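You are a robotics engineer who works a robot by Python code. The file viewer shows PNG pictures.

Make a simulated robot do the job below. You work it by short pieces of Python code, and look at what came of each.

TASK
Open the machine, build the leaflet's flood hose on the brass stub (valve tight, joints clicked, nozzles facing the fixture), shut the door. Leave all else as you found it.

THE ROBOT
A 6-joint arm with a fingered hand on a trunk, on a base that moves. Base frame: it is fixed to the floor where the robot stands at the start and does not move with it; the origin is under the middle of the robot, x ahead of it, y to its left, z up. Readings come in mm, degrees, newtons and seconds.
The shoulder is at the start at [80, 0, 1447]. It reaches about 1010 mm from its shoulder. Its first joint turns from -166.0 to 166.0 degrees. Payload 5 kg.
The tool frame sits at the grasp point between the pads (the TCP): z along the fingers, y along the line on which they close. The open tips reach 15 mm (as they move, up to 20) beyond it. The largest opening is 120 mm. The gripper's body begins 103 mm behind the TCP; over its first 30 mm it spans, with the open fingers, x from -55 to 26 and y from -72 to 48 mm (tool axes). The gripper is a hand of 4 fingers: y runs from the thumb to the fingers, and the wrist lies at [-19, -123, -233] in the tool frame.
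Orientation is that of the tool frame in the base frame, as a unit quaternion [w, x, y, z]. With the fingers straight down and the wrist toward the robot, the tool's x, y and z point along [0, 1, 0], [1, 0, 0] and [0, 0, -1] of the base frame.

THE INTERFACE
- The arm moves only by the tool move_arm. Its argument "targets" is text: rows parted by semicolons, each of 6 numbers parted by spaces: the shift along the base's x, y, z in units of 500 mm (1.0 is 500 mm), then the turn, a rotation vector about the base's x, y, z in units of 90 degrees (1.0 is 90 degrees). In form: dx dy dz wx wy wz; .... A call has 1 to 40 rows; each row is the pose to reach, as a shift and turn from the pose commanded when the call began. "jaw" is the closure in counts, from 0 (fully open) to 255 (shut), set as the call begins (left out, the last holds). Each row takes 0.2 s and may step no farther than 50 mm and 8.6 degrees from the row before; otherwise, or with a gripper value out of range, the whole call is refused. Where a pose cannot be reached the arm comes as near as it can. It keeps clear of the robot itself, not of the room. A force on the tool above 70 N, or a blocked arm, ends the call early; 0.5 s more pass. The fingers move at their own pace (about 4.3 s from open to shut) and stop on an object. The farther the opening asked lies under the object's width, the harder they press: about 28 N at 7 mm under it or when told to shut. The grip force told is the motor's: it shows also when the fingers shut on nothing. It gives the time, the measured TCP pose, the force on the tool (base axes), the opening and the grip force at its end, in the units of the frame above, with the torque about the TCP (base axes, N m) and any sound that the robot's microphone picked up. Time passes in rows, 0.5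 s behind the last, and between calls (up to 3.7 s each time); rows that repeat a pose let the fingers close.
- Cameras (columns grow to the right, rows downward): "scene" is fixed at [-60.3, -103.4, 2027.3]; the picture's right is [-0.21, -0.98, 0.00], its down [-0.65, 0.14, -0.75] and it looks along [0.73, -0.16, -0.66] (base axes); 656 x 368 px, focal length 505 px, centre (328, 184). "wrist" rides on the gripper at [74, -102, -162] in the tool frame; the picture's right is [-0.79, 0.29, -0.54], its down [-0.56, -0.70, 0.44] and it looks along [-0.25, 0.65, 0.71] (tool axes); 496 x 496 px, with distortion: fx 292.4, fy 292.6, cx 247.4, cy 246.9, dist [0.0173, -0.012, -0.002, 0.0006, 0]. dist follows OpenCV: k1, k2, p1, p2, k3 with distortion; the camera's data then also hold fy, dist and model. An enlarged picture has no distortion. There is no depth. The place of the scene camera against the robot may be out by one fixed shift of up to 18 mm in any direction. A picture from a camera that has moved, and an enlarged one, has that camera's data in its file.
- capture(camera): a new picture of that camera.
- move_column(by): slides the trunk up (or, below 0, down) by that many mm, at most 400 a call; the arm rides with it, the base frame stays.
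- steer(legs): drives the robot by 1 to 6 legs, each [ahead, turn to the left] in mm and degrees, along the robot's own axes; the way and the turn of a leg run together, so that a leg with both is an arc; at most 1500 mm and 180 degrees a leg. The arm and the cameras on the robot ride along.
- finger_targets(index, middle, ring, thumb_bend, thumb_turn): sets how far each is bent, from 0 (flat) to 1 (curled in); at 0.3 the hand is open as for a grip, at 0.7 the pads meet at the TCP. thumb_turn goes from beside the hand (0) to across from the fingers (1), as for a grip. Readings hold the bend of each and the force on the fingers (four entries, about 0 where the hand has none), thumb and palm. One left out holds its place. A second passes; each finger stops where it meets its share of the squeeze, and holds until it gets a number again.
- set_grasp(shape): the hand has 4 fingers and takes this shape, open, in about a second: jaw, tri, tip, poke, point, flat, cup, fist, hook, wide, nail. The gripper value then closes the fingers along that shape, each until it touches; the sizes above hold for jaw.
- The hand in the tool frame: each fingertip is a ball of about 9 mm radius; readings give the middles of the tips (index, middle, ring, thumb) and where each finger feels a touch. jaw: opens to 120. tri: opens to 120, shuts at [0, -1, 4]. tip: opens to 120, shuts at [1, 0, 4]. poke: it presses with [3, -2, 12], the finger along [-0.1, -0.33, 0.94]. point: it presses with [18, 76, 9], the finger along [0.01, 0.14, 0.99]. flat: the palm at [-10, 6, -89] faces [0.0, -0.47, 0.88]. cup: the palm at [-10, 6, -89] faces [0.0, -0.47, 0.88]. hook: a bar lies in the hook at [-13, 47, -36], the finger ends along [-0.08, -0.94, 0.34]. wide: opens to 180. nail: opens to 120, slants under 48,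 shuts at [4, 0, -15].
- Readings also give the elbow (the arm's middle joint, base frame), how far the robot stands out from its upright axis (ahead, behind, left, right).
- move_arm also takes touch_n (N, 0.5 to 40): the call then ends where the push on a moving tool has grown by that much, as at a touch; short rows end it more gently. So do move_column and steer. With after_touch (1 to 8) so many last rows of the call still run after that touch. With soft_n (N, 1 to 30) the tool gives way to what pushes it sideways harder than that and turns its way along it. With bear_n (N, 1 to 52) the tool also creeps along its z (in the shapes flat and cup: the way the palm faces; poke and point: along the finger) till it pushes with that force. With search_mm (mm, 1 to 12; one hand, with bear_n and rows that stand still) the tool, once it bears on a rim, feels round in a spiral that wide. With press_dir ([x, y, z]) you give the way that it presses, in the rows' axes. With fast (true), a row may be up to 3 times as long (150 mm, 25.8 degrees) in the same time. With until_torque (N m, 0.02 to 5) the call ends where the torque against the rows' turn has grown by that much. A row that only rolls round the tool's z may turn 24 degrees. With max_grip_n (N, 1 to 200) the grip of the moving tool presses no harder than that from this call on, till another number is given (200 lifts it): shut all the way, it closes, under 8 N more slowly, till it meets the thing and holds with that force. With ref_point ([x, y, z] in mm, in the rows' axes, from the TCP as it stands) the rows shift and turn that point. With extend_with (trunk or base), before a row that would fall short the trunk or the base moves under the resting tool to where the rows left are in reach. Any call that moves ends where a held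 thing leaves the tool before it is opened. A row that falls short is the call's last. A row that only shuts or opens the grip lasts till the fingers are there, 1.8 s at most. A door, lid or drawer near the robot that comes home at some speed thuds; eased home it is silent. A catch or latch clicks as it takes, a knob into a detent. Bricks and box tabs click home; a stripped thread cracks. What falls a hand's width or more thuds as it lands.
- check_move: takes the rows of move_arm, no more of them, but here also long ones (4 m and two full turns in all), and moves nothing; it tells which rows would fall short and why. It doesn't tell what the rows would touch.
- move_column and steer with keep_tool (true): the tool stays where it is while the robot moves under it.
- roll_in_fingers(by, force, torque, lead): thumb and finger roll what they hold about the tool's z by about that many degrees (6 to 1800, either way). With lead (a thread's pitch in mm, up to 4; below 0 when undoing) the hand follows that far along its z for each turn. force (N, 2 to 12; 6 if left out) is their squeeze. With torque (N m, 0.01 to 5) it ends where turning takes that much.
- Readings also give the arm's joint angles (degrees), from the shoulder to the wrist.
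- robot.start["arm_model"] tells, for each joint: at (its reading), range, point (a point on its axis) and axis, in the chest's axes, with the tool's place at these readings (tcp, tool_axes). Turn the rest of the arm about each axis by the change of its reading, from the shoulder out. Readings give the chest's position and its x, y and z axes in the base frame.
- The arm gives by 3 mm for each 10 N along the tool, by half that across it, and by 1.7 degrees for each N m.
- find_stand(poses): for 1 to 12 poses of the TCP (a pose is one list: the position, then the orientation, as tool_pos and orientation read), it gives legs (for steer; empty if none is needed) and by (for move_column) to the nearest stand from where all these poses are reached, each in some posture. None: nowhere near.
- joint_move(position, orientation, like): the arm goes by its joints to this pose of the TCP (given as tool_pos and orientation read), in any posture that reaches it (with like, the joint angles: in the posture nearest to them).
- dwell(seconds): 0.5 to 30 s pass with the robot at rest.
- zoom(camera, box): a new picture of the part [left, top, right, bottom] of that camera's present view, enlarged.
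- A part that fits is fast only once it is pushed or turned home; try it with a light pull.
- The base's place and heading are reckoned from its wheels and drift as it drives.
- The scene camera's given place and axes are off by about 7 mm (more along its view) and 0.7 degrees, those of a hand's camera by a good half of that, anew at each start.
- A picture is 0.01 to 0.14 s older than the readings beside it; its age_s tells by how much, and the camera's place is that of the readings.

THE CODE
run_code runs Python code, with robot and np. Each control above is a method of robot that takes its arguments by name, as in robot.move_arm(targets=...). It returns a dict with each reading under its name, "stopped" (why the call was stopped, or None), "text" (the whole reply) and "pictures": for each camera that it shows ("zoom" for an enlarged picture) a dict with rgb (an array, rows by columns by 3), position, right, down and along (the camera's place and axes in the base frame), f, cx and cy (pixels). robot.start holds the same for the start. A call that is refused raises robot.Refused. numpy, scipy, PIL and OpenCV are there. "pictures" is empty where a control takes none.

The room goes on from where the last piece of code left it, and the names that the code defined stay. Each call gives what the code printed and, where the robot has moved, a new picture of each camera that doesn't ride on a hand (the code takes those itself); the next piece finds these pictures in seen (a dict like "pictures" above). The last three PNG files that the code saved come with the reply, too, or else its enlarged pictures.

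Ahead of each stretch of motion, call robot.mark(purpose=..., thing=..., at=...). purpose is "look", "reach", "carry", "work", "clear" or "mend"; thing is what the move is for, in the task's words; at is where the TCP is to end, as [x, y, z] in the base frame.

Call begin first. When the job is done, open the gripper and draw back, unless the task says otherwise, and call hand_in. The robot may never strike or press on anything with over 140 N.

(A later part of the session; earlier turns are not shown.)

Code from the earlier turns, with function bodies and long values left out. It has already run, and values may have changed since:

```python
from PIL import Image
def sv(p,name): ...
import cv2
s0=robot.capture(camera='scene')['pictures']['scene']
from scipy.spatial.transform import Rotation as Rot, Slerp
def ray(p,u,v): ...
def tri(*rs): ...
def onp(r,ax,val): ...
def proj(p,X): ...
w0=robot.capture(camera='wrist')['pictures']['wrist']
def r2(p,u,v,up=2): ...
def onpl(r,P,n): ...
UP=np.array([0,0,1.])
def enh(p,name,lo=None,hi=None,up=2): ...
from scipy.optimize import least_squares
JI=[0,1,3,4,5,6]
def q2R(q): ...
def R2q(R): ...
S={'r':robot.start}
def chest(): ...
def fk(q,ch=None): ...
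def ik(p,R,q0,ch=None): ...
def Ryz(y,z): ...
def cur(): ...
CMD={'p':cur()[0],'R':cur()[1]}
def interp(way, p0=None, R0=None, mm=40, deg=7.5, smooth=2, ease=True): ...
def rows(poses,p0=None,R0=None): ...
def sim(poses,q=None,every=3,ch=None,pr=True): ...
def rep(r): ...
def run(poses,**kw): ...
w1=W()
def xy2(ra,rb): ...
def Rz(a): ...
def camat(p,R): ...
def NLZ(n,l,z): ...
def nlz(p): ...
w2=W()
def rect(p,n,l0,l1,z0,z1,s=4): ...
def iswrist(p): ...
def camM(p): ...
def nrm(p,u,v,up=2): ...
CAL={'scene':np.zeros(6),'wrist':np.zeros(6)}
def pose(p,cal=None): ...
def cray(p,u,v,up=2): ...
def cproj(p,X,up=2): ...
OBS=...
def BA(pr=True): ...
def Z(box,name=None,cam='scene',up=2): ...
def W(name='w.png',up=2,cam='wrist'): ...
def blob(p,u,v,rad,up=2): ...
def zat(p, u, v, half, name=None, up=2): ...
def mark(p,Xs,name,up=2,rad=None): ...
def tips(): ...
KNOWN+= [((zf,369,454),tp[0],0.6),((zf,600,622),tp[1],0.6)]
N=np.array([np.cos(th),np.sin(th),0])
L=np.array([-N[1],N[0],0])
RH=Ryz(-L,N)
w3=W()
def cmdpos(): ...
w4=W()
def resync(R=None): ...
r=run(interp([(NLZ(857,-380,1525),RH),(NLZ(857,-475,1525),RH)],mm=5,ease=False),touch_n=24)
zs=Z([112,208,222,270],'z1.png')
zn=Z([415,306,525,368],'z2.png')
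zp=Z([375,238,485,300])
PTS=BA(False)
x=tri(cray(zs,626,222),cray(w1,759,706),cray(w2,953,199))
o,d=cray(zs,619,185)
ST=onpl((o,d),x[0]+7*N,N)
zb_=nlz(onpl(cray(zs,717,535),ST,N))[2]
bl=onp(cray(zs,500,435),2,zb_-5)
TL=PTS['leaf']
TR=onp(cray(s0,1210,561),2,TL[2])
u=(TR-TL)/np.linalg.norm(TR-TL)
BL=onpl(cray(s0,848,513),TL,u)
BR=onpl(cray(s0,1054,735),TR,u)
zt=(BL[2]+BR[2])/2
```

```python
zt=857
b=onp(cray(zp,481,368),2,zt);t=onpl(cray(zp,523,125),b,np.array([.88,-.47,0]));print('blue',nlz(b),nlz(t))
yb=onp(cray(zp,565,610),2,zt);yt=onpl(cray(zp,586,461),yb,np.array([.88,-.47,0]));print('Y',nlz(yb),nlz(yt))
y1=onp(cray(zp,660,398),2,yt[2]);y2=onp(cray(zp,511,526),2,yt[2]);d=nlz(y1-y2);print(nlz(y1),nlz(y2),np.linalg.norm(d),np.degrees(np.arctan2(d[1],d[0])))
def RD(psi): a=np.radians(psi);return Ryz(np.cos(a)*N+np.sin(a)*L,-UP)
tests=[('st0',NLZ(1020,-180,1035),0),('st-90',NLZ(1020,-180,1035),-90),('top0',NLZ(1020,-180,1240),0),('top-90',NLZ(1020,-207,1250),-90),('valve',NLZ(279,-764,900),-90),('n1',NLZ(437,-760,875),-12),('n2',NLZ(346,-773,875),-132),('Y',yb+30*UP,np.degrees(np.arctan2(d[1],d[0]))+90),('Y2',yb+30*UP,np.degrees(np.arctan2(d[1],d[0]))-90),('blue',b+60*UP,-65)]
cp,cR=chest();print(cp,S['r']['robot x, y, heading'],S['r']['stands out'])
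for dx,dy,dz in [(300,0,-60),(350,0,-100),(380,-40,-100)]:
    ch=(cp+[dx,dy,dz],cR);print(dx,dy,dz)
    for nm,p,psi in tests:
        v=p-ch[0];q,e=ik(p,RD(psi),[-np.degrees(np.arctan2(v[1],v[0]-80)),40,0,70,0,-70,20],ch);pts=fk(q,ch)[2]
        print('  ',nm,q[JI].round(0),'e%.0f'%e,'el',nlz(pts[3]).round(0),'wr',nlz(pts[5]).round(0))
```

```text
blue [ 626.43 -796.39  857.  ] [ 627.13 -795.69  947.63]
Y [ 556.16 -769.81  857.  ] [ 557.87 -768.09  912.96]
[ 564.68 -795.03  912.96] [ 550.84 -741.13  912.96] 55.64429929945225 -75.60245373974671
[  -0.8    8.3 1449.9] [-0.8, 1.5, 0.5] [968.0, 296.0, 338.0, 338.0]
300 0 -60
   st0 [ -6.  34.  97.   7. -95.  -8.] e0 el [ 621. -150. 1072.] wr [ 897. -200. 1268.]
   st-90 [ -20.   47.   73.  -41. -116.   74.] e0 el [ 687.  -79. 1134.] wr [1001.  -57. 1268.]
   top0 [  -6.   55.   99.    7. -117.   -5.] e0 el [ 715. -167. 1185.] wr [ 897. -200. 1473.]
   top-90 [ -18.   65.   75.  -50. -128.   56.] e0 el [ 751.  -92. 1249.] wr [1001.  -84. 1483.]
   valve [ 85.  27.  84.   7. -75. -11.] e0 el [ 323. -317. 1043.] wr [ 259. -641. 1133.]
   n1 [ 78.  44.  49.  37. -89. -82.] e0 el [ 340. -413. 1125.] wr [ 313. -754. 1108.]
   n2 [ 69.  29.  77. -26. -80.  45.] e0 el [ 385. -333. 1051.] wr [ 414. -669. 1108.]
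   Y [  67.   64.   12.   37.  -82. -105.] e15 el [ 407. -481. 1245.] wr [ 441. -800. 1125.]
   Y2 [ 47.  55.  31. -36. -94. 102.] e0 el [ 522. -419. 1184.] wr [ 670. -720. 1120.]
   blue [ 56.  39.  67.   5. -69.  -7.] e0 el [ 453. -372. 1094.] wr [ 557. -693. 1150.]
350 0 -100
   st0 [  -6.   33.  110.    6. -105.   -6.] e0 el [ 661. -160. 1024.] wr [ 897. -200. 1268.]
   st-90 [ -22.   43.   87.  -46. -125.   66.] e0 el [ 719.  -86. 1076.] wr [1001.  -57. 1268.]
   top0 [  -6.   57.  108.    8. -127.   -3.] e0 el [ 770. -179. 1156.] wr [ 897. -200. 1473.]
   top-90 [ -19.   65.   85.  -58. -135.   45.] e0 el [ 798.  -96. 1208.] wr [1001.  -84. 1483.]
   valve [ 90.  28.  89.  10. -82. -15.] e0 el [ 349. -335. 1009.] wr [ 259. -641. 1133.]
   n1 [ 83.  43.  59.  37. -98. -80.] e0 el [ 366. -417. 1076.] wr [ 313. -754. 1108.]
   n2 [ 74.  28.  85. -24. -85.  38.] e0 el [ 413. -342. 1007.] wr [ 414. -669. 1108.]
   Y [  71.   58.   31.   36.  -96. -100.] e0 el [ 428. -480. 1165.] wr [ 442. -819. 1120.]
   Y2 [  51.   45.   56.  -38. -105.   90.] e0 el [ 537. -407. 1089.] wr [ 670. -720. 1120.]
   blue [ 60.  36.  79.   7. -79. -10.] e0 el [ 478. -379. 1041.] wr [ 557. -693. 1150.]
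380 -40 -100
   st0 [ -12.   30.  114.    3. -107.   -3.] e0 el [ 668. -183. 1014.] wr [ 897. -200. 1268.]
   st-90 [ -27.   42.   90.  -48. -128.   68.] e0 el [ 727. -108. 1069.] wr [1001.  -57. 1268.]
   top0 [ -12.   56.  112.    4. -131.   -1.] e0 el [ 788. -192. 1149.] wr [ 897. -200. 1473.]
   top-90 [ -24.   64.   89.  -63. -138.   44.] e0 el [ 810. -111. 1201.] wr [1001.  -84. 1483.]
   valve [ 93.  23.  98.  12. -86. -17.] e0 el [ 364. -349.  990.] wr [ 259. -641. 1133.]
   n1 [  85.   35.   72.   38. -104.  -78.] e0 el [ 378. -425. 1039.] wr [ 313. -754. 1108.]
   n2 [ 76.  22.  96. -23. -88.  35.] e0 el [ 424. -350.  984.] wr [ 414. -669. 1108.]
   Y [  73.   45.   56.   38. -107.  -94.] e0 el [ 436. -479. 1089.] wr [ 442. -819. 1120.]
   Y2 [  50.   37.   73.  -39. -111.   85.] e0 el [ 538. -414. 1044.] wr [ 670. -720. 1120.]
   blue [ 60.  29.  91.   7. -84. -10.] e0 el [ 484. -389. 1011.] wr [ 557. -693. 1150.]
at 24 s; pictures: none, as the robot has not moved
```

```python
for nm,p,uv in [('legfoot',w0,(570,874)),('cab foot',w0,(150,620)),('plinth',w0,(380,690)),('w2 bar',w2,(840,790)),('w2 bar2',w2,(985,985)),('w2 cabfoot',w2,(760,775)),('plinth s',s0,(640,700))]:
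    X=onp(cray(p,*uv),2,0);print(nm,X.round(0),nlz(X).round(0))
for z in (600,900): print([onp(cray(w2,*uv),2,z).round(0) for uv in [(643,780),(740,990)]])
tests=[t for t in tests if t[0] not in('Y2','top0')]+[('Ytop',NLZ(1020,-180,1150),0),('n-top',NLZ(1020,-207,1205),-90),('n-topL',NLZ(1020,-153,1205),-90),('n-top70',NLZ(1020,-207,1205),-70)]
for dx,dy,dz in [(340,-30,-40),(340,-30,110),(300,0,110)]:
    ch=(cp+[dx,dy,dz],cR);print(dx,dy,dz)
    for nm,p,psi in tests:
        v=p-ch[0];q,e=ik(p,RD(psi),[-np.degrees(np.arctan2(v[1],v[0]-80)),40,0,70,0,-70,20],ch);pts=fk(q,ch)[2]
        print('  ',nm,q[JI].round(0),'e%.0f'%e,'el',nlz(pts[3]).round(0),'wr',nlz(pts[5]).round(0))
```

```text
legfoot [ 818. -494.    0.] [ 643. -707.    0.]
cab foot [877. 471.   0.] [975. 201.   0.]
plinth [961.  44.   0.] [ 933. -233.    0.]
w2 bar [699. 660.   0.] [858. 433.   0.]
w2 bar2 [367. 557.   0.] [510. 429.   0.]
w2 cabfoot [762. 814.   0.] [963. 562.   0.]
plinth s [1124. -354.    0.] [ 976. -661.    0.]
[array([660., 808., 600.]), array([398., 735., 600.])]
[array([584., 654., 900.]), array([405., 604., 900.])]
340 -30 -40
   st0 [-10.  29. 104.   4. -96.  -5.] e0 el [ 622. -169. 1067.] wr [ 897. -200. 1268.]
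   st-90 [ -24.   42.   79.  -42. -119.   76.] e0 el [ 692. -101. 1128.] wr [1001.  -57. 1268.]
   top-90 [ -22.   60.   83.  -53. -132.   54.] e0 el [ 765. -107. 1236.] wr [1001.  -84. 1483.]
   valve [ 89.  22.  90.   9. -76. -15.] e0 el [ 346. -322. 1044.] wr [ 259. -641. 1133.]
   n1 [ 81.  37.  60.  37. -93. -82.] e0 el [ 358. -415. 1106.] wr [ 313. -754. 1108.]
   n2 [ 72.  22.  84. -25. -80.  43.] e0 el [ 402. -332. 1046.] wr [ 414. -669. 1108.]
   Y [  70.   52.   33.   36.  -92. -101.] e0 el [ 419. -485. 1188.] wr [ 442. -819. 1120.]
   blue [ 57.  31.  78.   6. -72.  -9.] e0 el [ 462. -373. 1077.] wr [ 557. -693. 1150.]
   Ytop [ -10.   40.  108.    5. -110.   -4.] e0 el [ 682. -176. 1118.] wr [ 897. -200. 1383.]
   n-top [ -22.   55.   84.  -51. -130.   58.] e0 el [ 750. -109. 1206.] wr [1001.  -84. 1438.]
   n-topL [ -27.   56.   82.  -52. -132.   62.] e0 el [ 749.  -77. 1211.] wr [1001.  -30. 1438.]
   n-top70 [ -21.   51.   94.  -44. -125.   42.] e0 el [ 735. -116. 1180.] wr [ 960.  -98. 1438.]
340 -30 110
   st0 [-10.  20.  91.   4. -74.  -6.] e0 el [ 567. -162. 1186.] wr [ 897. -200. 1268.]
   st-90 [ -24.   36.   64.  -37. -103.   91.] e0 el [ 662. -105. 1249.] wr [1001.  -57. 1268.]
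   top-90 [ -22.   46.   83.  -45. -123.   68.] e0 el [ 713. -112. 1300.] wr [1001.  -84. 1483.]
   valve [ 89.  21.  66.  12. -51. -20.] e0 el [ 348. -316. 1191.] wr [ 259. -641. 1133.]
   n1 [  81.   48.   12.   42.  -63. -106.] e11 el [ 352. -468. 1316.] wr [ 316. -742. 1114.]
   n2 [ 72.  23.  57. -30. -56.  56.] e0 el [ 402. -339. 1200.] wr [ 414. -669. 1108.]
   Y [  69.   51.   12.   38.  -69. -115.] e45 el [ 421. -481. 1332.] wr [ 443. -766. 1144.]
   blue [ 57.  31.  52.   7. -47. -12.] e0 el [ 463. -374. 1228.] wr [ 557. -693. 1150.]
   Ytop [-10.  26. 102.   4. -91.  -5.] e0 el [ 606. -167. 1207.] wr [ 897. -200. 1383.]
   n-top [ -22.   43.   81.  -43. -119.   72.] e0 el [ 697. -113. 1282.] wr [1001.  -84. 1438.]
   n-topL [ -27.   44.   79.  -44. -122.   76.] e0 el [ 698.  -86. 1288.] wr [1001.  -30. 1438.]
   n-top70 [ -21.   37.   92.  -38. -112.   54.] e0 el [ 671. -121. 1256.] wr [ 960.  -98. 1438.]
300 0 110
   st0 [ -6.  25.  83.   7. -71. -10.] e0 el [ 567. -139. 1203.] wr [ 897. -200. 1268.]
   st-90 [-20.  41.  55. -37. -97.  90.] e0 el [ 659.  -81. 1273.] wr [1001.  -57. 1268.]
   top-90 [ -18.   49.   76.  -43. -118.   68.] e0 el [ 700.  -93. 1321.] wr [1001.  -84. 1483.]
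   valve [ 85.  26.  57.   9. -47. -15.] e0 el [ 324. -314. 1211.] wr [ 259. -641. 1133.]
   n1 [  78.   49.   12.   42.  -59. -103.] e35 el [ 341. -434. 1322.] wr [ 321. -714. 1126.]
   n2 [ 69.  32.  42. -33. -53.  63.] e0 el [ 387. -352. 1236.] wr [ 414. -669. 1108.]
   Y [  67.   52.   12.   39.  -66. -113.] e73 el [ 406. -444. 1339.] wr [ 440. -732. 1157.]
   blue [ 56.  44.  28.   8. -35. -12.] e0 el [ 461. -397. 1293.] wr [ 557. -693. 1150.]
   Ytop [ -6.  30.  94.   7. -88.  -8.] e0 el [ 599. -145. 1224.] wr [ 897. -200. 1383.]
   n-top [ -18.   46.   74.  -41. -114.   72.] e0 el [ 686.  -93. 1303.] wr [1001.  -84. 1438.]
   n-topL [ -23.   47.   72.  -42. -117.   76.] e0 el [ 687.  -66. 1306.] wr [1001.  -30. 1438.]
   n-top70 [ -17.   41.   85.  -36. -107.   54.] e0 el [ 660. -100. 1273.] wr [ 960.  -98. 1438.]
at 24 s; pictures: none, as the robot has not moved
```

```python
HO=NLZ(860,-397,1525)
PC=np.array([520,-300,1200.]);RC=RD(-55)
robot.mark(purpose='clear',thing='door handle',at=PC.tolist())
p0=CMD['p'].copy()
ps=[(p0+(HO-p0)*k/4,RH) for k in (1,2,3,4)]+[(HO,RH)]*3
ps+=interp([(HO-110*N,RH),(PC,RC)],p0=HO,R0=RH)
sim(ps,every=4);print(robot.check_move(targets=rows(ps))['text'])
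r=run(ps,jaw=110)
s3=W(None,cam='scene');zs=Z([112,208,222,270]);w5=W()
```

```text
0 [ 947. -148. 1524.] q [ 10.  59.  81. -14. -50.  99.] dq1 el [ 443.  -56. 1271.] wr [ 689.  -97. 1505.] 
4 [ 938. -135. 1525.] q [  9.  58.  84. -15. -53.  99.] dq0 el [ 440.  -48. 1263.] wr [ 679.  -83. 1506.] 
8 [ 881. -151. 1524.] q [ 12.  53.  96. -10. -60.  96.] dq7 el [ 420.  -61. 1232.] wr [ 623. -100. 1505.] 
12 [ 769. -193. 1459.] q [ 22.  46. 115.   6. -83.  74.] dq7 el [ 375. -112. 1192.] wr [ 510. -165. 1502.] 
16 [ 674. -234. 1361.] q [  32.   43.  122.   14. -105.   49.] dq6 el [ 341. -153. 1178.] wr [ 448. -217. 1496.] 
19 [ 603. -264. 1286.] q [  36.   40.  124.   12. -117.   29.] dq7 el [ 318. -163. 1162.] wr [ 425. -236. 1479.] BAD 0
20 [ 579. -275. 1262.] q [  36.   39.  124.    9. -119.   21.] dq8 el [ 310. -161. 1155.] wr [ 420. -239. 1469.] BAD 0
21 [ 556. -284. 1238.] q [  37.   37.  125.    5. -121.   13.] dq8 el [ 302. -157. 1146.] wr [ 417. -240. 1458.] BAD 0
22 [ 536. -293. 1217.] q [  36.   35.  125.    1. -122.    5.] dq8 el [ 295. -151. 1139.] wr [ 417. -238. 1446.] BAD 0
23 [ 520. -300. 1200.] q [  37.   33.  126.   -1. -122.    1.] dq4 el [ 285. -146. 1129.] wr [ 412. -239. 1433.] BAD 0
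would fall short: row 20, 21, 22, 23, 24 (row 20: joint 5 at its end (1 is at the shoulder); short by 25.0 mm and 5.0 degrees; the last pose is in reach with the trunk moved by 100.0 mm; with extend_with the robot looks for a place from which the rows are in reach)
fingertips at the last pose, as now bent (base frame): [[529.0, -298.0, 1199.0], [518.0, -315.0, 1199.0], [504.0, -333.0, 1200.0], [508.0, -291.0, 1198.0]]
t 28.7 stop None pos [620.4, -256.4, 1301.9] F [0.0, 0.5, 0.0] T [0.0, 0.0, 0.01] w 67.4 gf 0.1 ff [0.0, 0.0, 0.0, 0.0, 0.0, 0.0] q [34.2, 40.6, 0.0, 124.1, 12.8, -114.6, 34.1]
   > out of reach, approached as far as the arm can: row 20 (row 20: joint 5 at its end (1 is at the shoulder); short by 24.0 mm and 5.0 degrees)
   > joints allow a turn about the tool's z of: [0.0, -110.0]
at 29 s; pictures: scene, w.png
```

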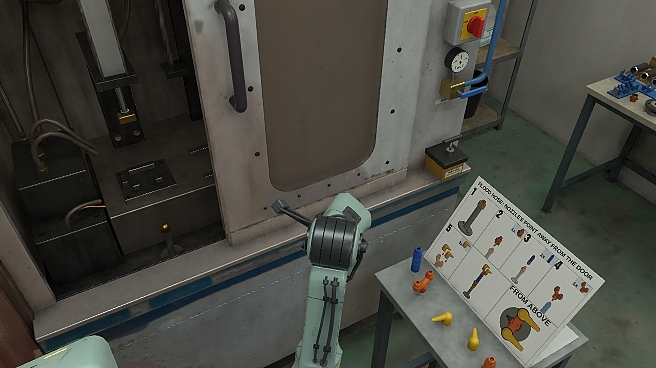

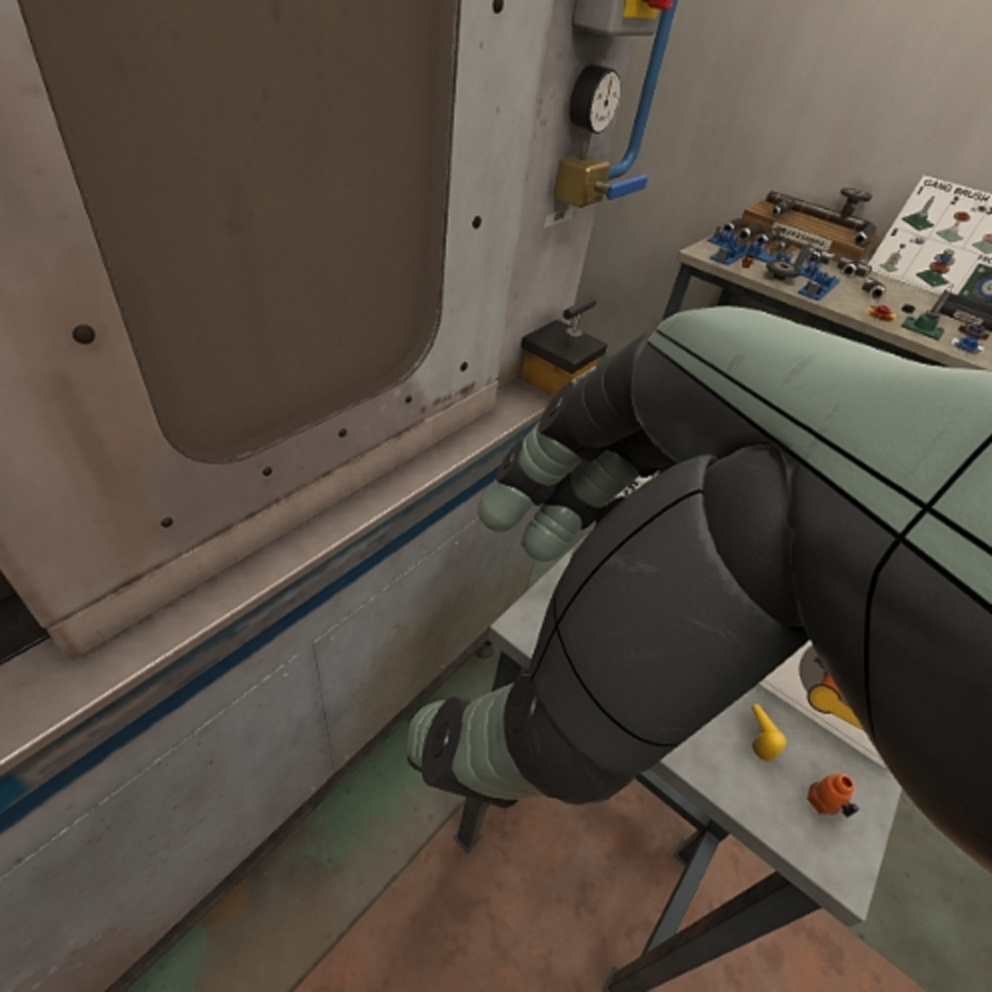

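```python
CMD['p'],CMD['R']=cur();resync();print(CMD['p'],cur()[0])
zv,_,_=zat(w5,800,760,45,'z1.png')
for k,us,uw,rad in [('o1',(268,208),(167,522),22),('o2',(301,195),(267,471),22),('o3',(331,184),(342,433),20),('o5',(388,162),(464,367),20),('o6',(257,154),(84,334),42),('o7',(393,111),(477,222),24)]:
    OBS[k]=[blob(*zat(s3,us[0]*2,us[1]*2,55),28),blob(*zat(w5,*uw,60),rad)]
PTS=BA()
a=Z([375,238,485,300]);a=Z([415,306,525,368])
```

```text
[ 620.76 -257.8  1301.77] [ 620.4 -256.4 1301.9]
b1 [ 854.9  281.6 1032.1] [ 899.7   25.4 1032.1] [0.6, 0.2, 1.2]
bl2 [ 851.3  287.3 1231.1] [ 898.    32.  1231.1] [0.4, 1.1, 0.3, 0.6]
bl3 [ 849.5  287.2 1423.4] [ 896.1   32.4 1423.4] [0.1, 0.2]
b2 [ 885.5  178.2 1033.9] [ 899.5  -82.4 1033.9] [0.5, 0.7, 0.4]
leaf [ 915.3 -765.3 1119. ] [ 658.3 -995.  1119. ] [0.6, 1.0]
r3 [ 975.1 -115.  1615.8] [ 901.5 -388.9 1615.8] [0.1, 0.9, 0.5]
r2 [ 975.7 -115.2 1423.4] [ 902.  -389.3 1423.4] [0.3, 0.9, 0.8]
c1 [821.2 397.5 986.2] [900.6 146.1 986.2] [0.2, 0.1]
c2 [821.4 395.4 930.2] [900.1 144.1 930.2] [0.5, 0.3]
c3 [836.  448.3 930.9] [929.3 190.6 930.9] [0.3, 0.2]
o1 [ 973.8 -166.  1052.6] [ 885.7 -437.4 1052.6] [0.1, 0.1]
o2 [1045.  -272.5 1016.2] [ 923.5 -559.9 1016.2] [0.4, 0.6]
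o3 [1065.5 -367.7 1024.7] [ 915.9 -656.9 1024.7] [0.1, 0.2]
o5 [1124.4 -568.7 1035. ] [ 914.9 -866.4 1035. ] [0.0, 0.1]
o6 [ 988.1 -159.9 1232.9] [ 901.2 -435.7 1232.9] [0.1, 0.1]
o7 [1119.9 -565.3 1228.4] [ 911.6 -861.8 1228.4] [0.0, 0.0]
known wrist [0.26 0.02]
known wrist [-0.19 -0.42]
{'scene': array([11.19, -7.49,  4.45,  0.52,  0.33, -0.5 ]), 'wrist': array([ 0.94,  0.52,  0.39, -0.44,  0.02,  0.43])}
at 29 s; pictures: scene, z1.png
```

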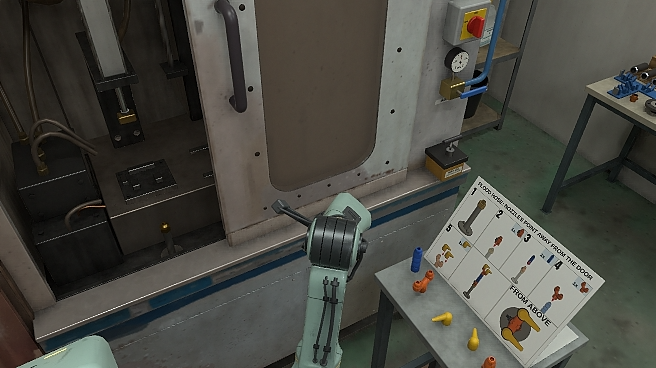

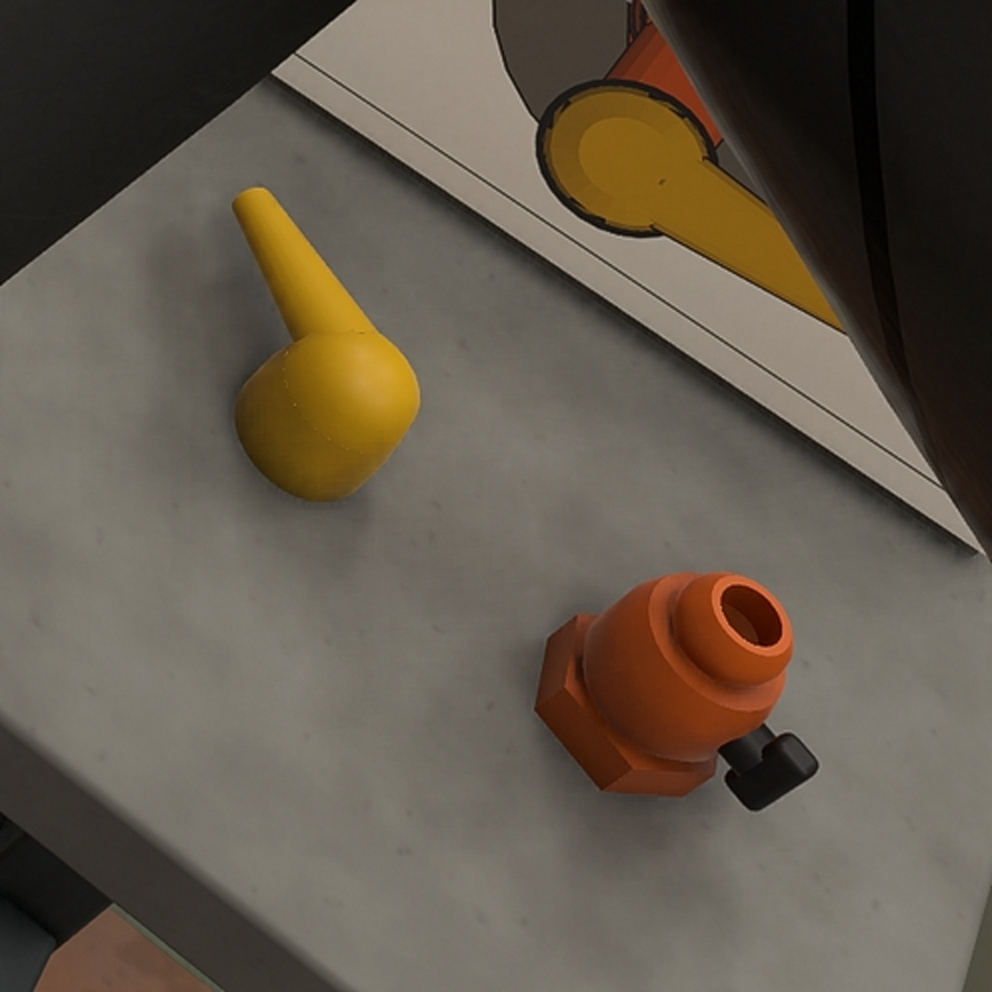

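```python
for k in ('o1','o2','o3','o5','o7'): OBS.pop(k)
print(s0['position'],s3['position'],zn['position'],zs['position'],s3['along'],zn['along'])
OBS['valve']=[(zn,917,629),(zv,751,615)];OBS['dot']=[(zn,1121,357),(zv,661,182)];OBS['n2tip']=[(zn,714,273),(zv,250,200)]
PTS=BA()
V=PTS['valve']
nn=cray(zv,751,615)[1]*[1,1,0];nn/=np.linalg.norm(nn)
for zz in (850,855,860):
    c=[onp(cray(zv,*uv),2,zz) for uv in [(535,710),(601,790),(686,797)]];print(zz,'hex centre',nlz(c[0]+c[2]-c[1]),np.linalg.norm(c[0]-c[1]),np.linalg.norm(c[2]-c[1]))
print('shoulder',nlz(onpl(cray(zv,716,643),V,nn)),'ballc',nlz(onpl(cray(zv,735,629),V,nn)))
for zz in (885,890,895,900): print('lever top',nlz(onp(cray(zv,795,757),2,zz)-V))
print('mm/px',(V-zv['position'])@zv['along']/zv['f']/2)
Image.fromarray(cv2.resize(zs['rgb'],None,fx=2,fy=2,interpolation=cv2.INTER_CUBIC)).save('z1.png')
```

```text
[ -60.3 -103.4 2027.3] [ -60.3 -103.4 2027.3] [ -60.3 -103.4 2027.3] [ -60.3 -103.4 2027.3] [ 0.73 -0.16 -0.66] [ 0.73 -0.16 -0.66]
b1 [ 855.2  281.3 1032.1] [ 900.    25.1 1032.1] [0.3, 0.2, 0.9]
bl2 [ 852.2  287.1 1230.6] [ 898.7   31.5 1230.6] [0.4, 0.8, 0.6, 0.5]
bl3 [ 850.8  286.8 1423.3] [ 897.3   31.6 1423.3] [0.2, 0.4]
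b2 [ 885.9  177.7 1033.3] [ 899.7  -82.9 1033.3] [0.3, 0.2, 0.4]
leaf [ 914.7 -767.9 1116.9] [ 657.  -997.3 1116.9] [0.1, 0.3]
r3 [ 975.4 -116.5 1615.7] [ 901.4 -390.5 1615.7] [0.2, 0.8, 0.5]
r2 [ 976.1 -116.5 1422.9] [ 902.  -390.7 1422.9] [0.3, 0.8, 0.8]
c1 [821.3 397.4 986.4] [900.6 146.  986.4] [0.3, 0.2]
c2 [821.2 395.3 930.6] [900.  144.  930.6] [0.6, 0.4]
c3 [835.9 448.1 931.3] [929.2 190.4 931.3] [0.2, 0.1]
o6 [ 981.5 -160.7 1236.9] [ 894.6 -434.6 1236.9] [0.3, 0.2]
valve [ 494.4 -657.1  895.6] [ 285.9 -771.   895.6] [0.1, 0.2]
dot [ 555.9 -740.6  873.8] [ 321.  -868.6  873.8] [0.1, 0.2]
n2tip [ 600.4 -667.4  861.6] [ 384.6 -811.2  861.6] [0.2, 0.3]
known wrist [0.26 0.08]
known wrist [-0.16 -0.36]
{'scene': array([10.61, -9.18,  2.92,  0.4 ,  0.42, -0.38]), 'wrist': array([ 0.83,  0.75,  0.61, -0.37,  0.05,  0.5 ])}
850 hex centre [ 286.54 -768.13  850.  ] 15.78898336051397 16.726092848169117
855 hex centre [ 287.93 -764.51  855.  ] 15.661208536711213 16.590734318884206
860 hex centre [ 289.32 -760.89  860.  ] 15.533433712908325 16.455375789599106
shoulder [ 285.78 -770.96  883.09] ballc [ 285.78 -770.96  889.86]
lever top [-17.03  12.14 -10.6 ]
lever top [-15.4  15.9  -5.6]
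lever top [-13.77  19.65  -0.6 ]
lever top [-12.15  23.41   4.4 ]
mm/px 0.18270088124177056
at 29 s; pictures: z1.png
```

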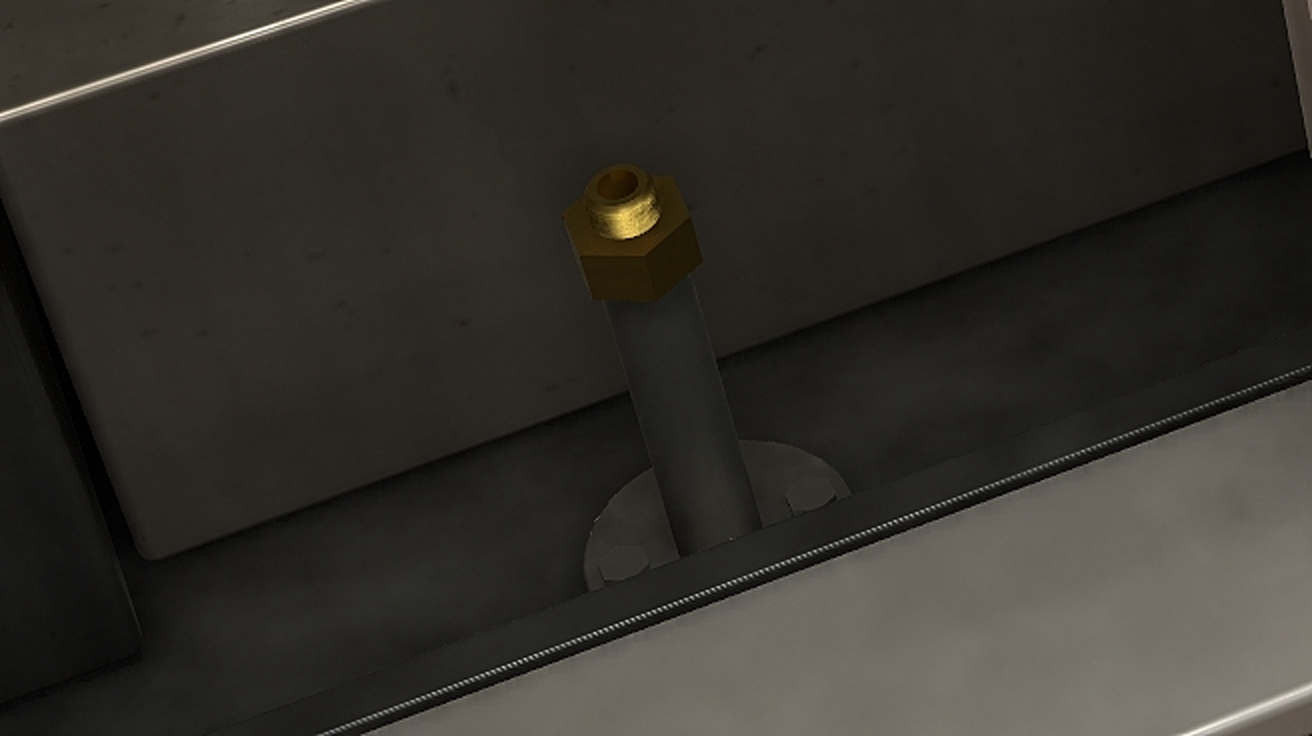

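```python
robot.mark(purpose='reach',thing='valve',at=[494,-657,893])
r=robot.steer(legs=[[330,-10]]);rep(r);print(r['robot x, y, heading'],r['chest position'],r['chest axes'],r['stands out'])
CMD['p'],CMD['R']=cur();resync()
s4=W(None,cam='scene');print({k:v for k,v in s4.items() if k!='rgb'});w6=W()
```

```text
t 31.1 stop None pos [883.0, -393.5, 1303.7] F [-0.3, 0.6, 0.5] T [-0.02, -0.06, 0.01] w 67.4 gf 0.0 ff [0.1, 0.0, 0.1, 0.0, 0.0, 0.0] q [34.2, 40.8, 0.0, 124.0, 12.8, -114.8, 34.1]
[322.9, -25.6, -10.3] [321.3, -27.6, 1450.3] [[0.9835, -0.1811, 0.0012], [0.1811, 0.9835, 0.0001], [-0.0012, 0.0001, 1.0]] [668.0, 296.0, 338.0, 357.0]
{'position': array([ -60.3, -103.3, 2027.3]), 'right': array([-0.21, -0.98,  0.  ]), 'down': array([-0.65,  0.14, -0.75]), 'along': array([ 0.73, -0.16, -0.66]), 'f': 504.8, 'cx': 328.0, 'cy': 184.0, 'age_s': 0.054, 'cam': 'scene'}
at 31 s; pictures: scene, w.png
```

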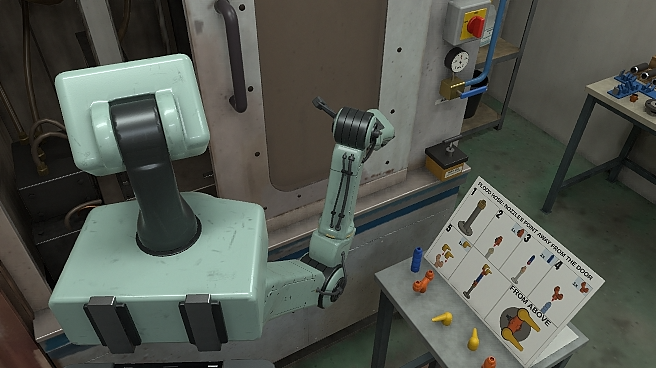

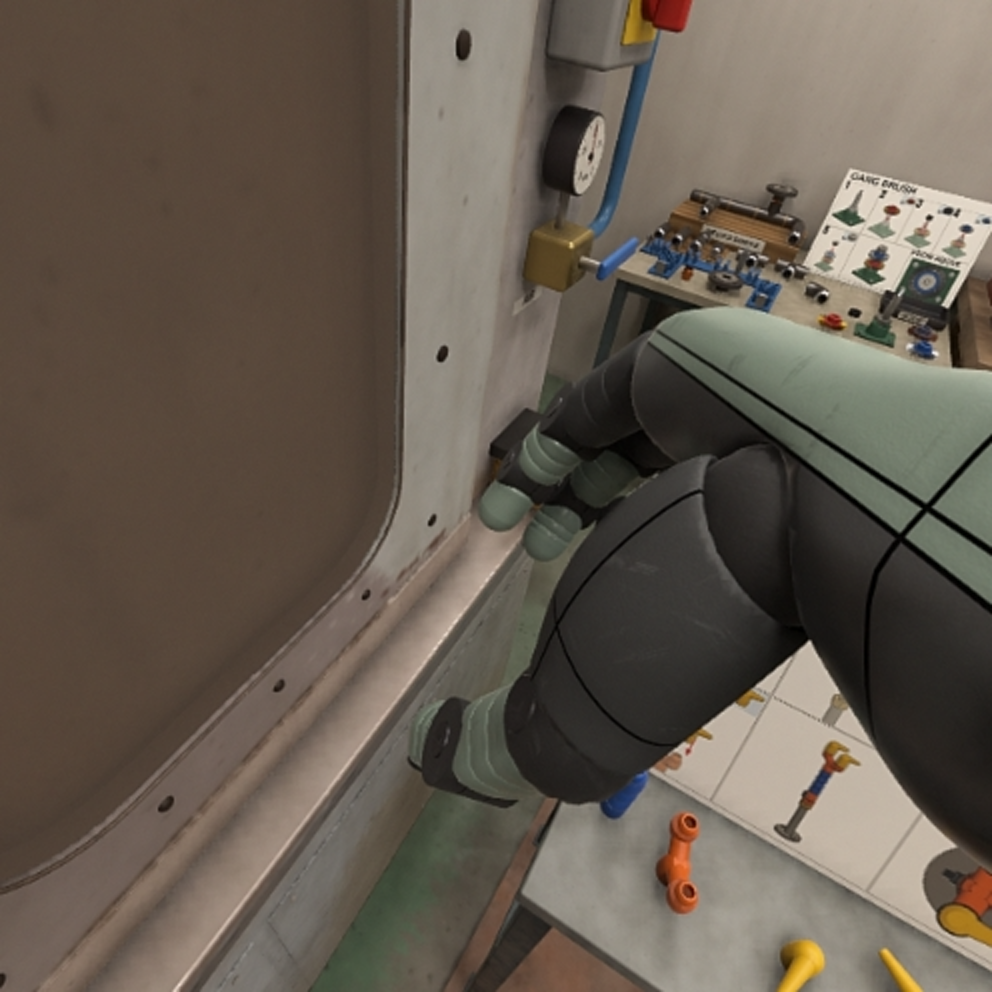

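```python
zy,_,_=zat(w6,700,840,50,'z1.png')
zy2,_,_=zat(w6,870,900,60,'z2.png')
zd=Z([250,90,420,215],'z3.png')
```

```text
at 31 s; pictures: z1.png, z2.png, z3.png
```

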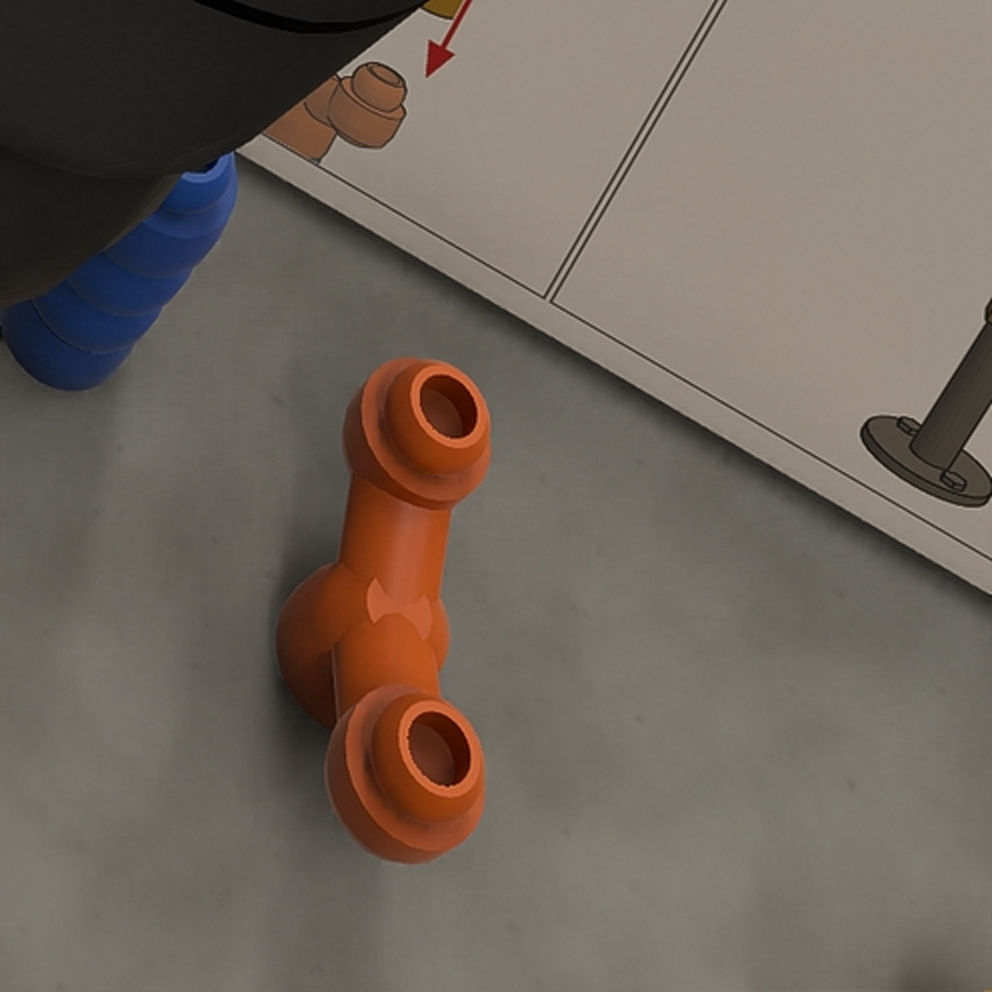

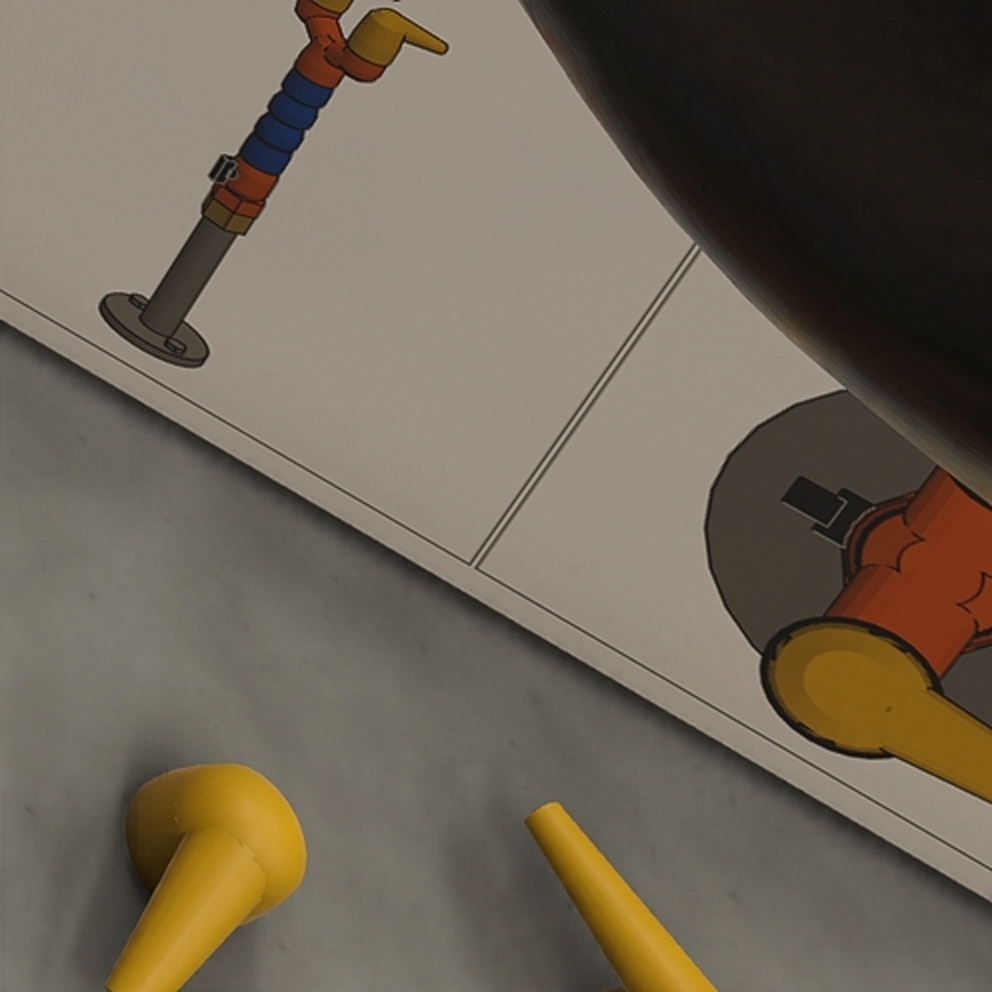

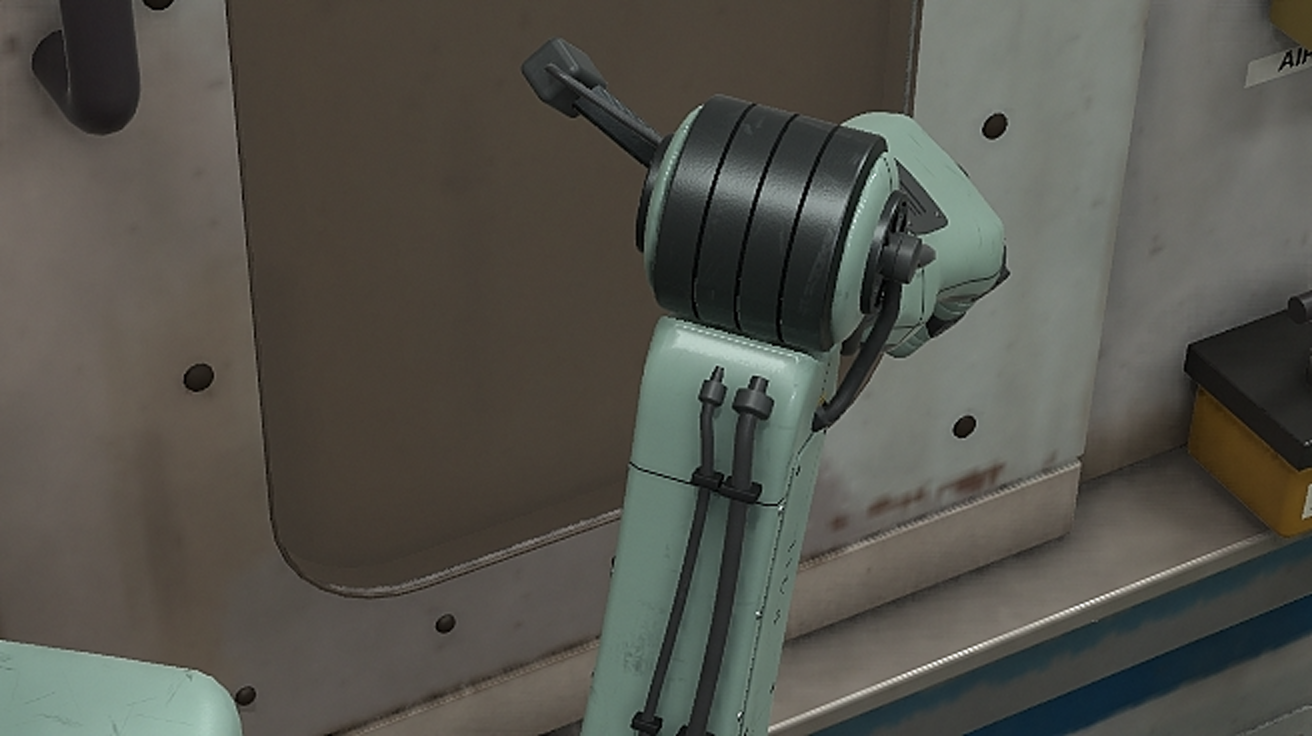

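```python
for k in OBS:
    for o in OBS[k]: o[0]['old']=True
for p in (w0,w1,w2,w3,w4,w5,zv): p['old']=True
CAL['odo']=np.zeros(3);C0=np.array([322,-26,0.])
def pose(p,cal=None):
    cal=cal or CAL;c=cal[p['cam']]
    if '_M' not in p: p['_M']=camM(p)
    M=p['_M'];o,M=p['position']+M@c[:3], M@Rot.from_rotvec(np.radians(c[3:])).as_matrix()
    if p.get('old') or p['cam']=='scene':
        R=Rz(cal['odo'][2]);o=C0+R@(o-C0)+np.r_[cal['odo'][:2],0];M=R@M
    return o,M
def BA(pr=True,only=None):
    ks=list(OBS);X0=np.array([tri(*[cray(*o) for o in OBS[k]])[0] for k in ks])
    pre={k:[(o[0],nrm(*o)) for o in OBS[k]] for k in ks};kn=[(o_[0],nrm(*o_),X,sg) for o_,X,sg in KNOWN]
    def f(x,det=False):
        cal={'scene':x[:6],'wrist':x[6:12],'odo':x[12:15]};res=[x[:3]/10,x[3:6]/0.5,x[6:9]/3,x[9:12]/0.3,x[12:15]/[8,8,1]];out={}
        for k,Xi in zip(ks,X0):
            A=np.zeros((3,3));b=np.zeros(3);cs=[]
            for p,n in pre[k]:
                o,M=pose(p,cal);d=M@np.r_[n,1];d/=np.linalg.norm(d);D=np.linalg.norm(Xi-o)
                sg=np.sqrt((0.6/p['f']*D)**2+((0.0015 if p['cam']=='wrist' else 0.0004)*D)**2+0.3**2)
                Pm=(np.eye(3)-np.outer(d,d))/sg**2;A+=Pm;b+=Pm@o;cs.append((o,d,sg))
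            X=np.linalg.solve(A,b);out[k]=X;e=[np.cross(X-o,d) for o,d,sg in cs];res+=[a/c[2] for a,c in zip(e,cs)]
            if det and (only is None or k in only): print(k,X.round(1),nlz(X).round(1),[round(float(np.linalg.norm(a)),1) for a in e])
        for p,n,X,sg in kn:
            o,M=pose(p,cal);v=M.T@(X-o);e=v[:2]-n*v[2];res.append(e/sg)
            if det and only is None: print('known',p['cam'],e)
        f.out=out
        return np.concatenate(res)
    s=least_squares(f,np.r_[CAL['scene'],CAL['wrist'],CAL['odo']],loss='soft_l1',f_scale=2)
    CAL['scene']=s.x[:6];CAL['wrist']=s.x[6:12];CAL['odo']=s.x[12:15]
    f(s.x,pr)
    if pr: print(CAL)
    return f.out
OBS['dot'].append((zy2,889,709));OBS.pop('n2tip')
OBS['y1']=[(zp,660,399),(zy,446,408)];OBS['y2']=[(zp,511,528),(zy,439,749)]
OBS['g1']=[(zp,868,498),(zy,548,299)];OBS['g2']=[(zn,820,159),(zy2,473,566)];OBS['ar']=[(zp,831,293),(zy,427,76)]
OBS['o5']=[blob(zd,964,426,9),blob(w5,464,367,5),blob(*zat(w6,432,520,60),26)]
OBS['o7']=[blob(zd,994,125,10),blob(w5,477,222,5),blob(*zat(w6,442,354,60),30)]
OBS['o2']=[blob(zd,445,623,8),blob(w5,267,471,5)]
OBS['o3']=[blob(w5,342,433,5),blob(*zat(w6,166,803,60),30)]
OBS['o3'][1]=blob(*zat(w6,279,685,60),26);OBS['o2'].append(blob(*zat(w6,166,803,60),30))
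PTS=BA()
print('n2tip',[nlz(tri(cray(zn,714,272),cray(zv,249,198),cray(zy2,542,813))[0])],tri(cray(zn,714,272),cray(zv,249,198),cray(zy2,542,813))[1])
x=tri(cray(zs,626,222),cray(w1,759,706),cray(w2,953,199));ST=onpl(cray(zs,619,184),x[0]+7*N,N);print('stub',ST,nlz(ST),x[1])
a=Z([415,306,525,368],'z1.png',up=1)
```

```text
b1 [ 857.7  279.1 1032.2] [ 901.7   22.3 1032.2] [0.4, 0.2, 2.0]
bl2 [ 853.2  284.6 1231.7] [ 899.    28.9 1231.7] [0.2, 0.9, 0.3, 0.6]
bl3 [ 851.7  284.5 1423.5] [ 897.5   29.2 1423.5] [0.1, 0.3]
b2 [ 886.3  175.1 1035.3] [ 899.3  -85.6 1035.3] [0.3, 0.9, 0.4]
leaf [ 908.1 -766.3 1121. ] [ 651.1 -993.9 1121. ] [0.6, 1.7]
r3 [ 973.9 -118.5 1615.8] [ 899.4 -391.9 1615.8] [0.1, 1.0, 0.6]
r2 [ 974.3 -118.6 1423.7] [ 899.7 -392.1 1423.7] [0.2, 1.1, 0.7]
c1 [824.7 395.4 986. ] [903.3 143.1 986. ] [0.2, 0.1]
c2 [824.7 393.2 930.1] [902.7 141.  930.1] [0.4, 0.3]
c3 [840.2 446.2 930.5] [932.7 187.4 930.5] [0.2, 0.2]
o6 [ 987.8 -163.4 1232.6] [ 899.9 -439.  1232.6] [0.0, 0.1]
valve [ 490.7 -653.8  901.2] [ 283.3 -766.7  901.2] [0.0, 0.0]
dot [ 551.  -736.5  880.7] [ 317.4 -863.2  880.7] [0.0, 0.4, 0.3]
y1 [ 772.6 -601.5  908.2] [ 568.4 -797.3  908.2] [0.2, 0.3]
y2 [ 743.7 -553.6  908.3] [ 554.4 -743.1  908.3] [0.0, 0.0]
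g1 [ 766.5 -659.9  863.1] [ 545.8 -851.5  863.1] [0.0, 0.1]
g2 [ 621.8 -703.6  862.5] [ 394.7 -852.   862.5] [0.0, 0.1]
ar [ 809.  -663.2  889.6] [ 585.7 -866.8  889.6] [0.0, 0.1]
o5 [1115.3 -570.5 1039.4] [ 905.7 -865.5 1039.4] [0.0, 0.3, 0.0]
o7 [1113.3 -568.2 1230.5] [ 904.4 -862.7 1230.5] [0.3, 0.2, 0.3]
o2 [1024.7 -273.4 1033.1] [ 903.8 -554.9 1033.1] [0.2, 0.4, 0.1]
o3 [1053.7 -369.  1033.3] [ 904.2 -654.8 1033.3] [0.4, 0.1]
known wrist [ 0.22 -0.01]
known wrist [-0.21 -0.41]
{'scene': array([11.79, -7.03,  5.06,  0.54,  0.31, -0.47]), 'wrist': array([ 0.69,  0.99,  0.73, -0.33,  0.09,  0.42]), 'odo': array([ 0.12,  1.35, -0.39])}
n2tip [array([ 380.96, -806.2 ,  869.06])] [0.5, 0.6, 0.3]
stub [1026.06  116.7   998.98] [1016.61 -181.48  998.98] [0.3, 1.1, 1.2]
at 31 s; pictures: z1.png
```

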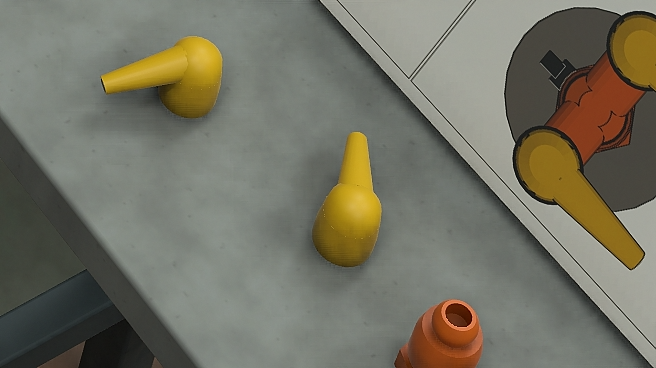

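```python
def go(poses,check=True,**kw):
    if check:
        t=robot.check_move(targets=rows(poses[:40]))['text']
        if not t.startswith('every row'): print(t); raise RuntimeError('not in reach')
    return run(poses,**kw)
def run(poses,**kw):
    r=None
    while poses:
        ch,poses=poses[:40],poses[40:]
        r=robot.move_arm(targets=rows(ch),**kw); rep(r)
        if r['stopped'] or 'out of reach' in r['text'] or any(k in kw for k in ('soft_n','bear_n')):
            Rm=cur()[1];Rc=ch[-1][1]
            resync(Rc if np.degrees(Rot.from_matrix(Rm@Rc.T).magnitude())<1.5 else Rm)
            if r['stopped'] or 'out of reach' in r['text']: break
        else: CMD['p'],CMD['R']=ch[-1][0].copy(),ch[-1][1].copy()
    return r
def jw(w): return int(round(255*(1-w/120)))
V=PTS['valve'];RV=RD(-110)
ps=interp([(V+60*UP,RV)]);sim(ps,every=4)
robot.mark(purpose='reach',thing='valve',at=(V-2*UP).tolist())
print(robot.check_move(targets=rows(ps))['text'])
r=robot.set_grasp(shape='tip');rep(r);print(r['fingertips'])
r=go(ps,jaw=jw(42));print(r['fingertips'],CMD['p'],np.degrees(Rot.from_matrix(cur()[1]@CMD['R'].T).as_rotvec()))
w7=W();u=cproj(w7,V-20*UP);zv2,_,_=zat(w7,*u,50,'z1.png');print(cproj(zv2,V))
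zs2=Z([430,295,560,368],'z2.png')
```

```text
0 [ 871. -403. 1291.] q [  35.   40.  125.   12. -115.   33.] dq1 el [ 602. -250. 1159.] wr [ 692. -343. 1475.] 
4 [ 766. -472. 1200.] q [  46.   30.  126.    8. -112.   26.] dq3 el [ 529. -238. 1113.] wr [ 626. -385. 1406.] 
8 [ 661. -541. 1109.] q [  57.   22.  121.    3. -103.   18.] dq3 el [ 474. -215. 1084.] wr [ 567. -434. 1331.] 
12 [ 556. -610. 1018.] q [ 66.  19. 108.  -3. -90.  12.] dq4 el [ 441. -205. 1074.] wr [ 512. -490. 1249.] 
15 [ 491. -654.  961.] q [ 70.  20.  97.  -8. -80.  11.] dq3 el [ 428. -213. 1077.] wr [ 478. -530. 1194.] 
every row is in reach
fingertips at the last pose, as now bent (base frame): [[496.0, -697.0, 957.0], [474.0, -696.0, 958.0], [452.0, -695.0, 962.0], [493.0, -610.0, 959.0]]
t 32.0 stop None pos [882.9, -394.0, 1302.6] F [-0.5, -0.3, -0.1] T [0.02, 0.0, 0.01] w 107.0 gf 0.1 ff [0.0, 0.0, 0.0, 0.0, 0.1, 0.0] q [34.2, 40.8, 0.0, 124.0, 12.8, -114.8, 34.1]
[[0.0, 68.0, 3.2], [-12.0, -4.6, -51.2], [-32.9, -7.7, -63.2], [-0.1, -69.2, 1.6]]
t 35.8 stop None pos [491.6, -654.5, 961.6] F [0.0, 0.7, 0.1] T [-0.01, -0.03, 0.01] w 40.9 gf 0.1 ff [0.1, 0.0, 0.0, 0.1, 0.0, 0.0] q [70.5, 19.8, 0.0, 96.3, -7.5, -80.2, 11.2]
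   > joints allow a turn about the tool's z of: [100.0, -130.0]
[[1.6, 29.9, 4.8], [-11.8, -4.3, -55.7], [-32.7, -7.8, -64.9], [-0.2, -31.3, 4.3]] [ 490.66 -653.76  961.2 ] [0.35 0.22 0.18]
[594.98 440.32]
at 36 s; pictures: scene, w.png, z1.png, z2.png
```

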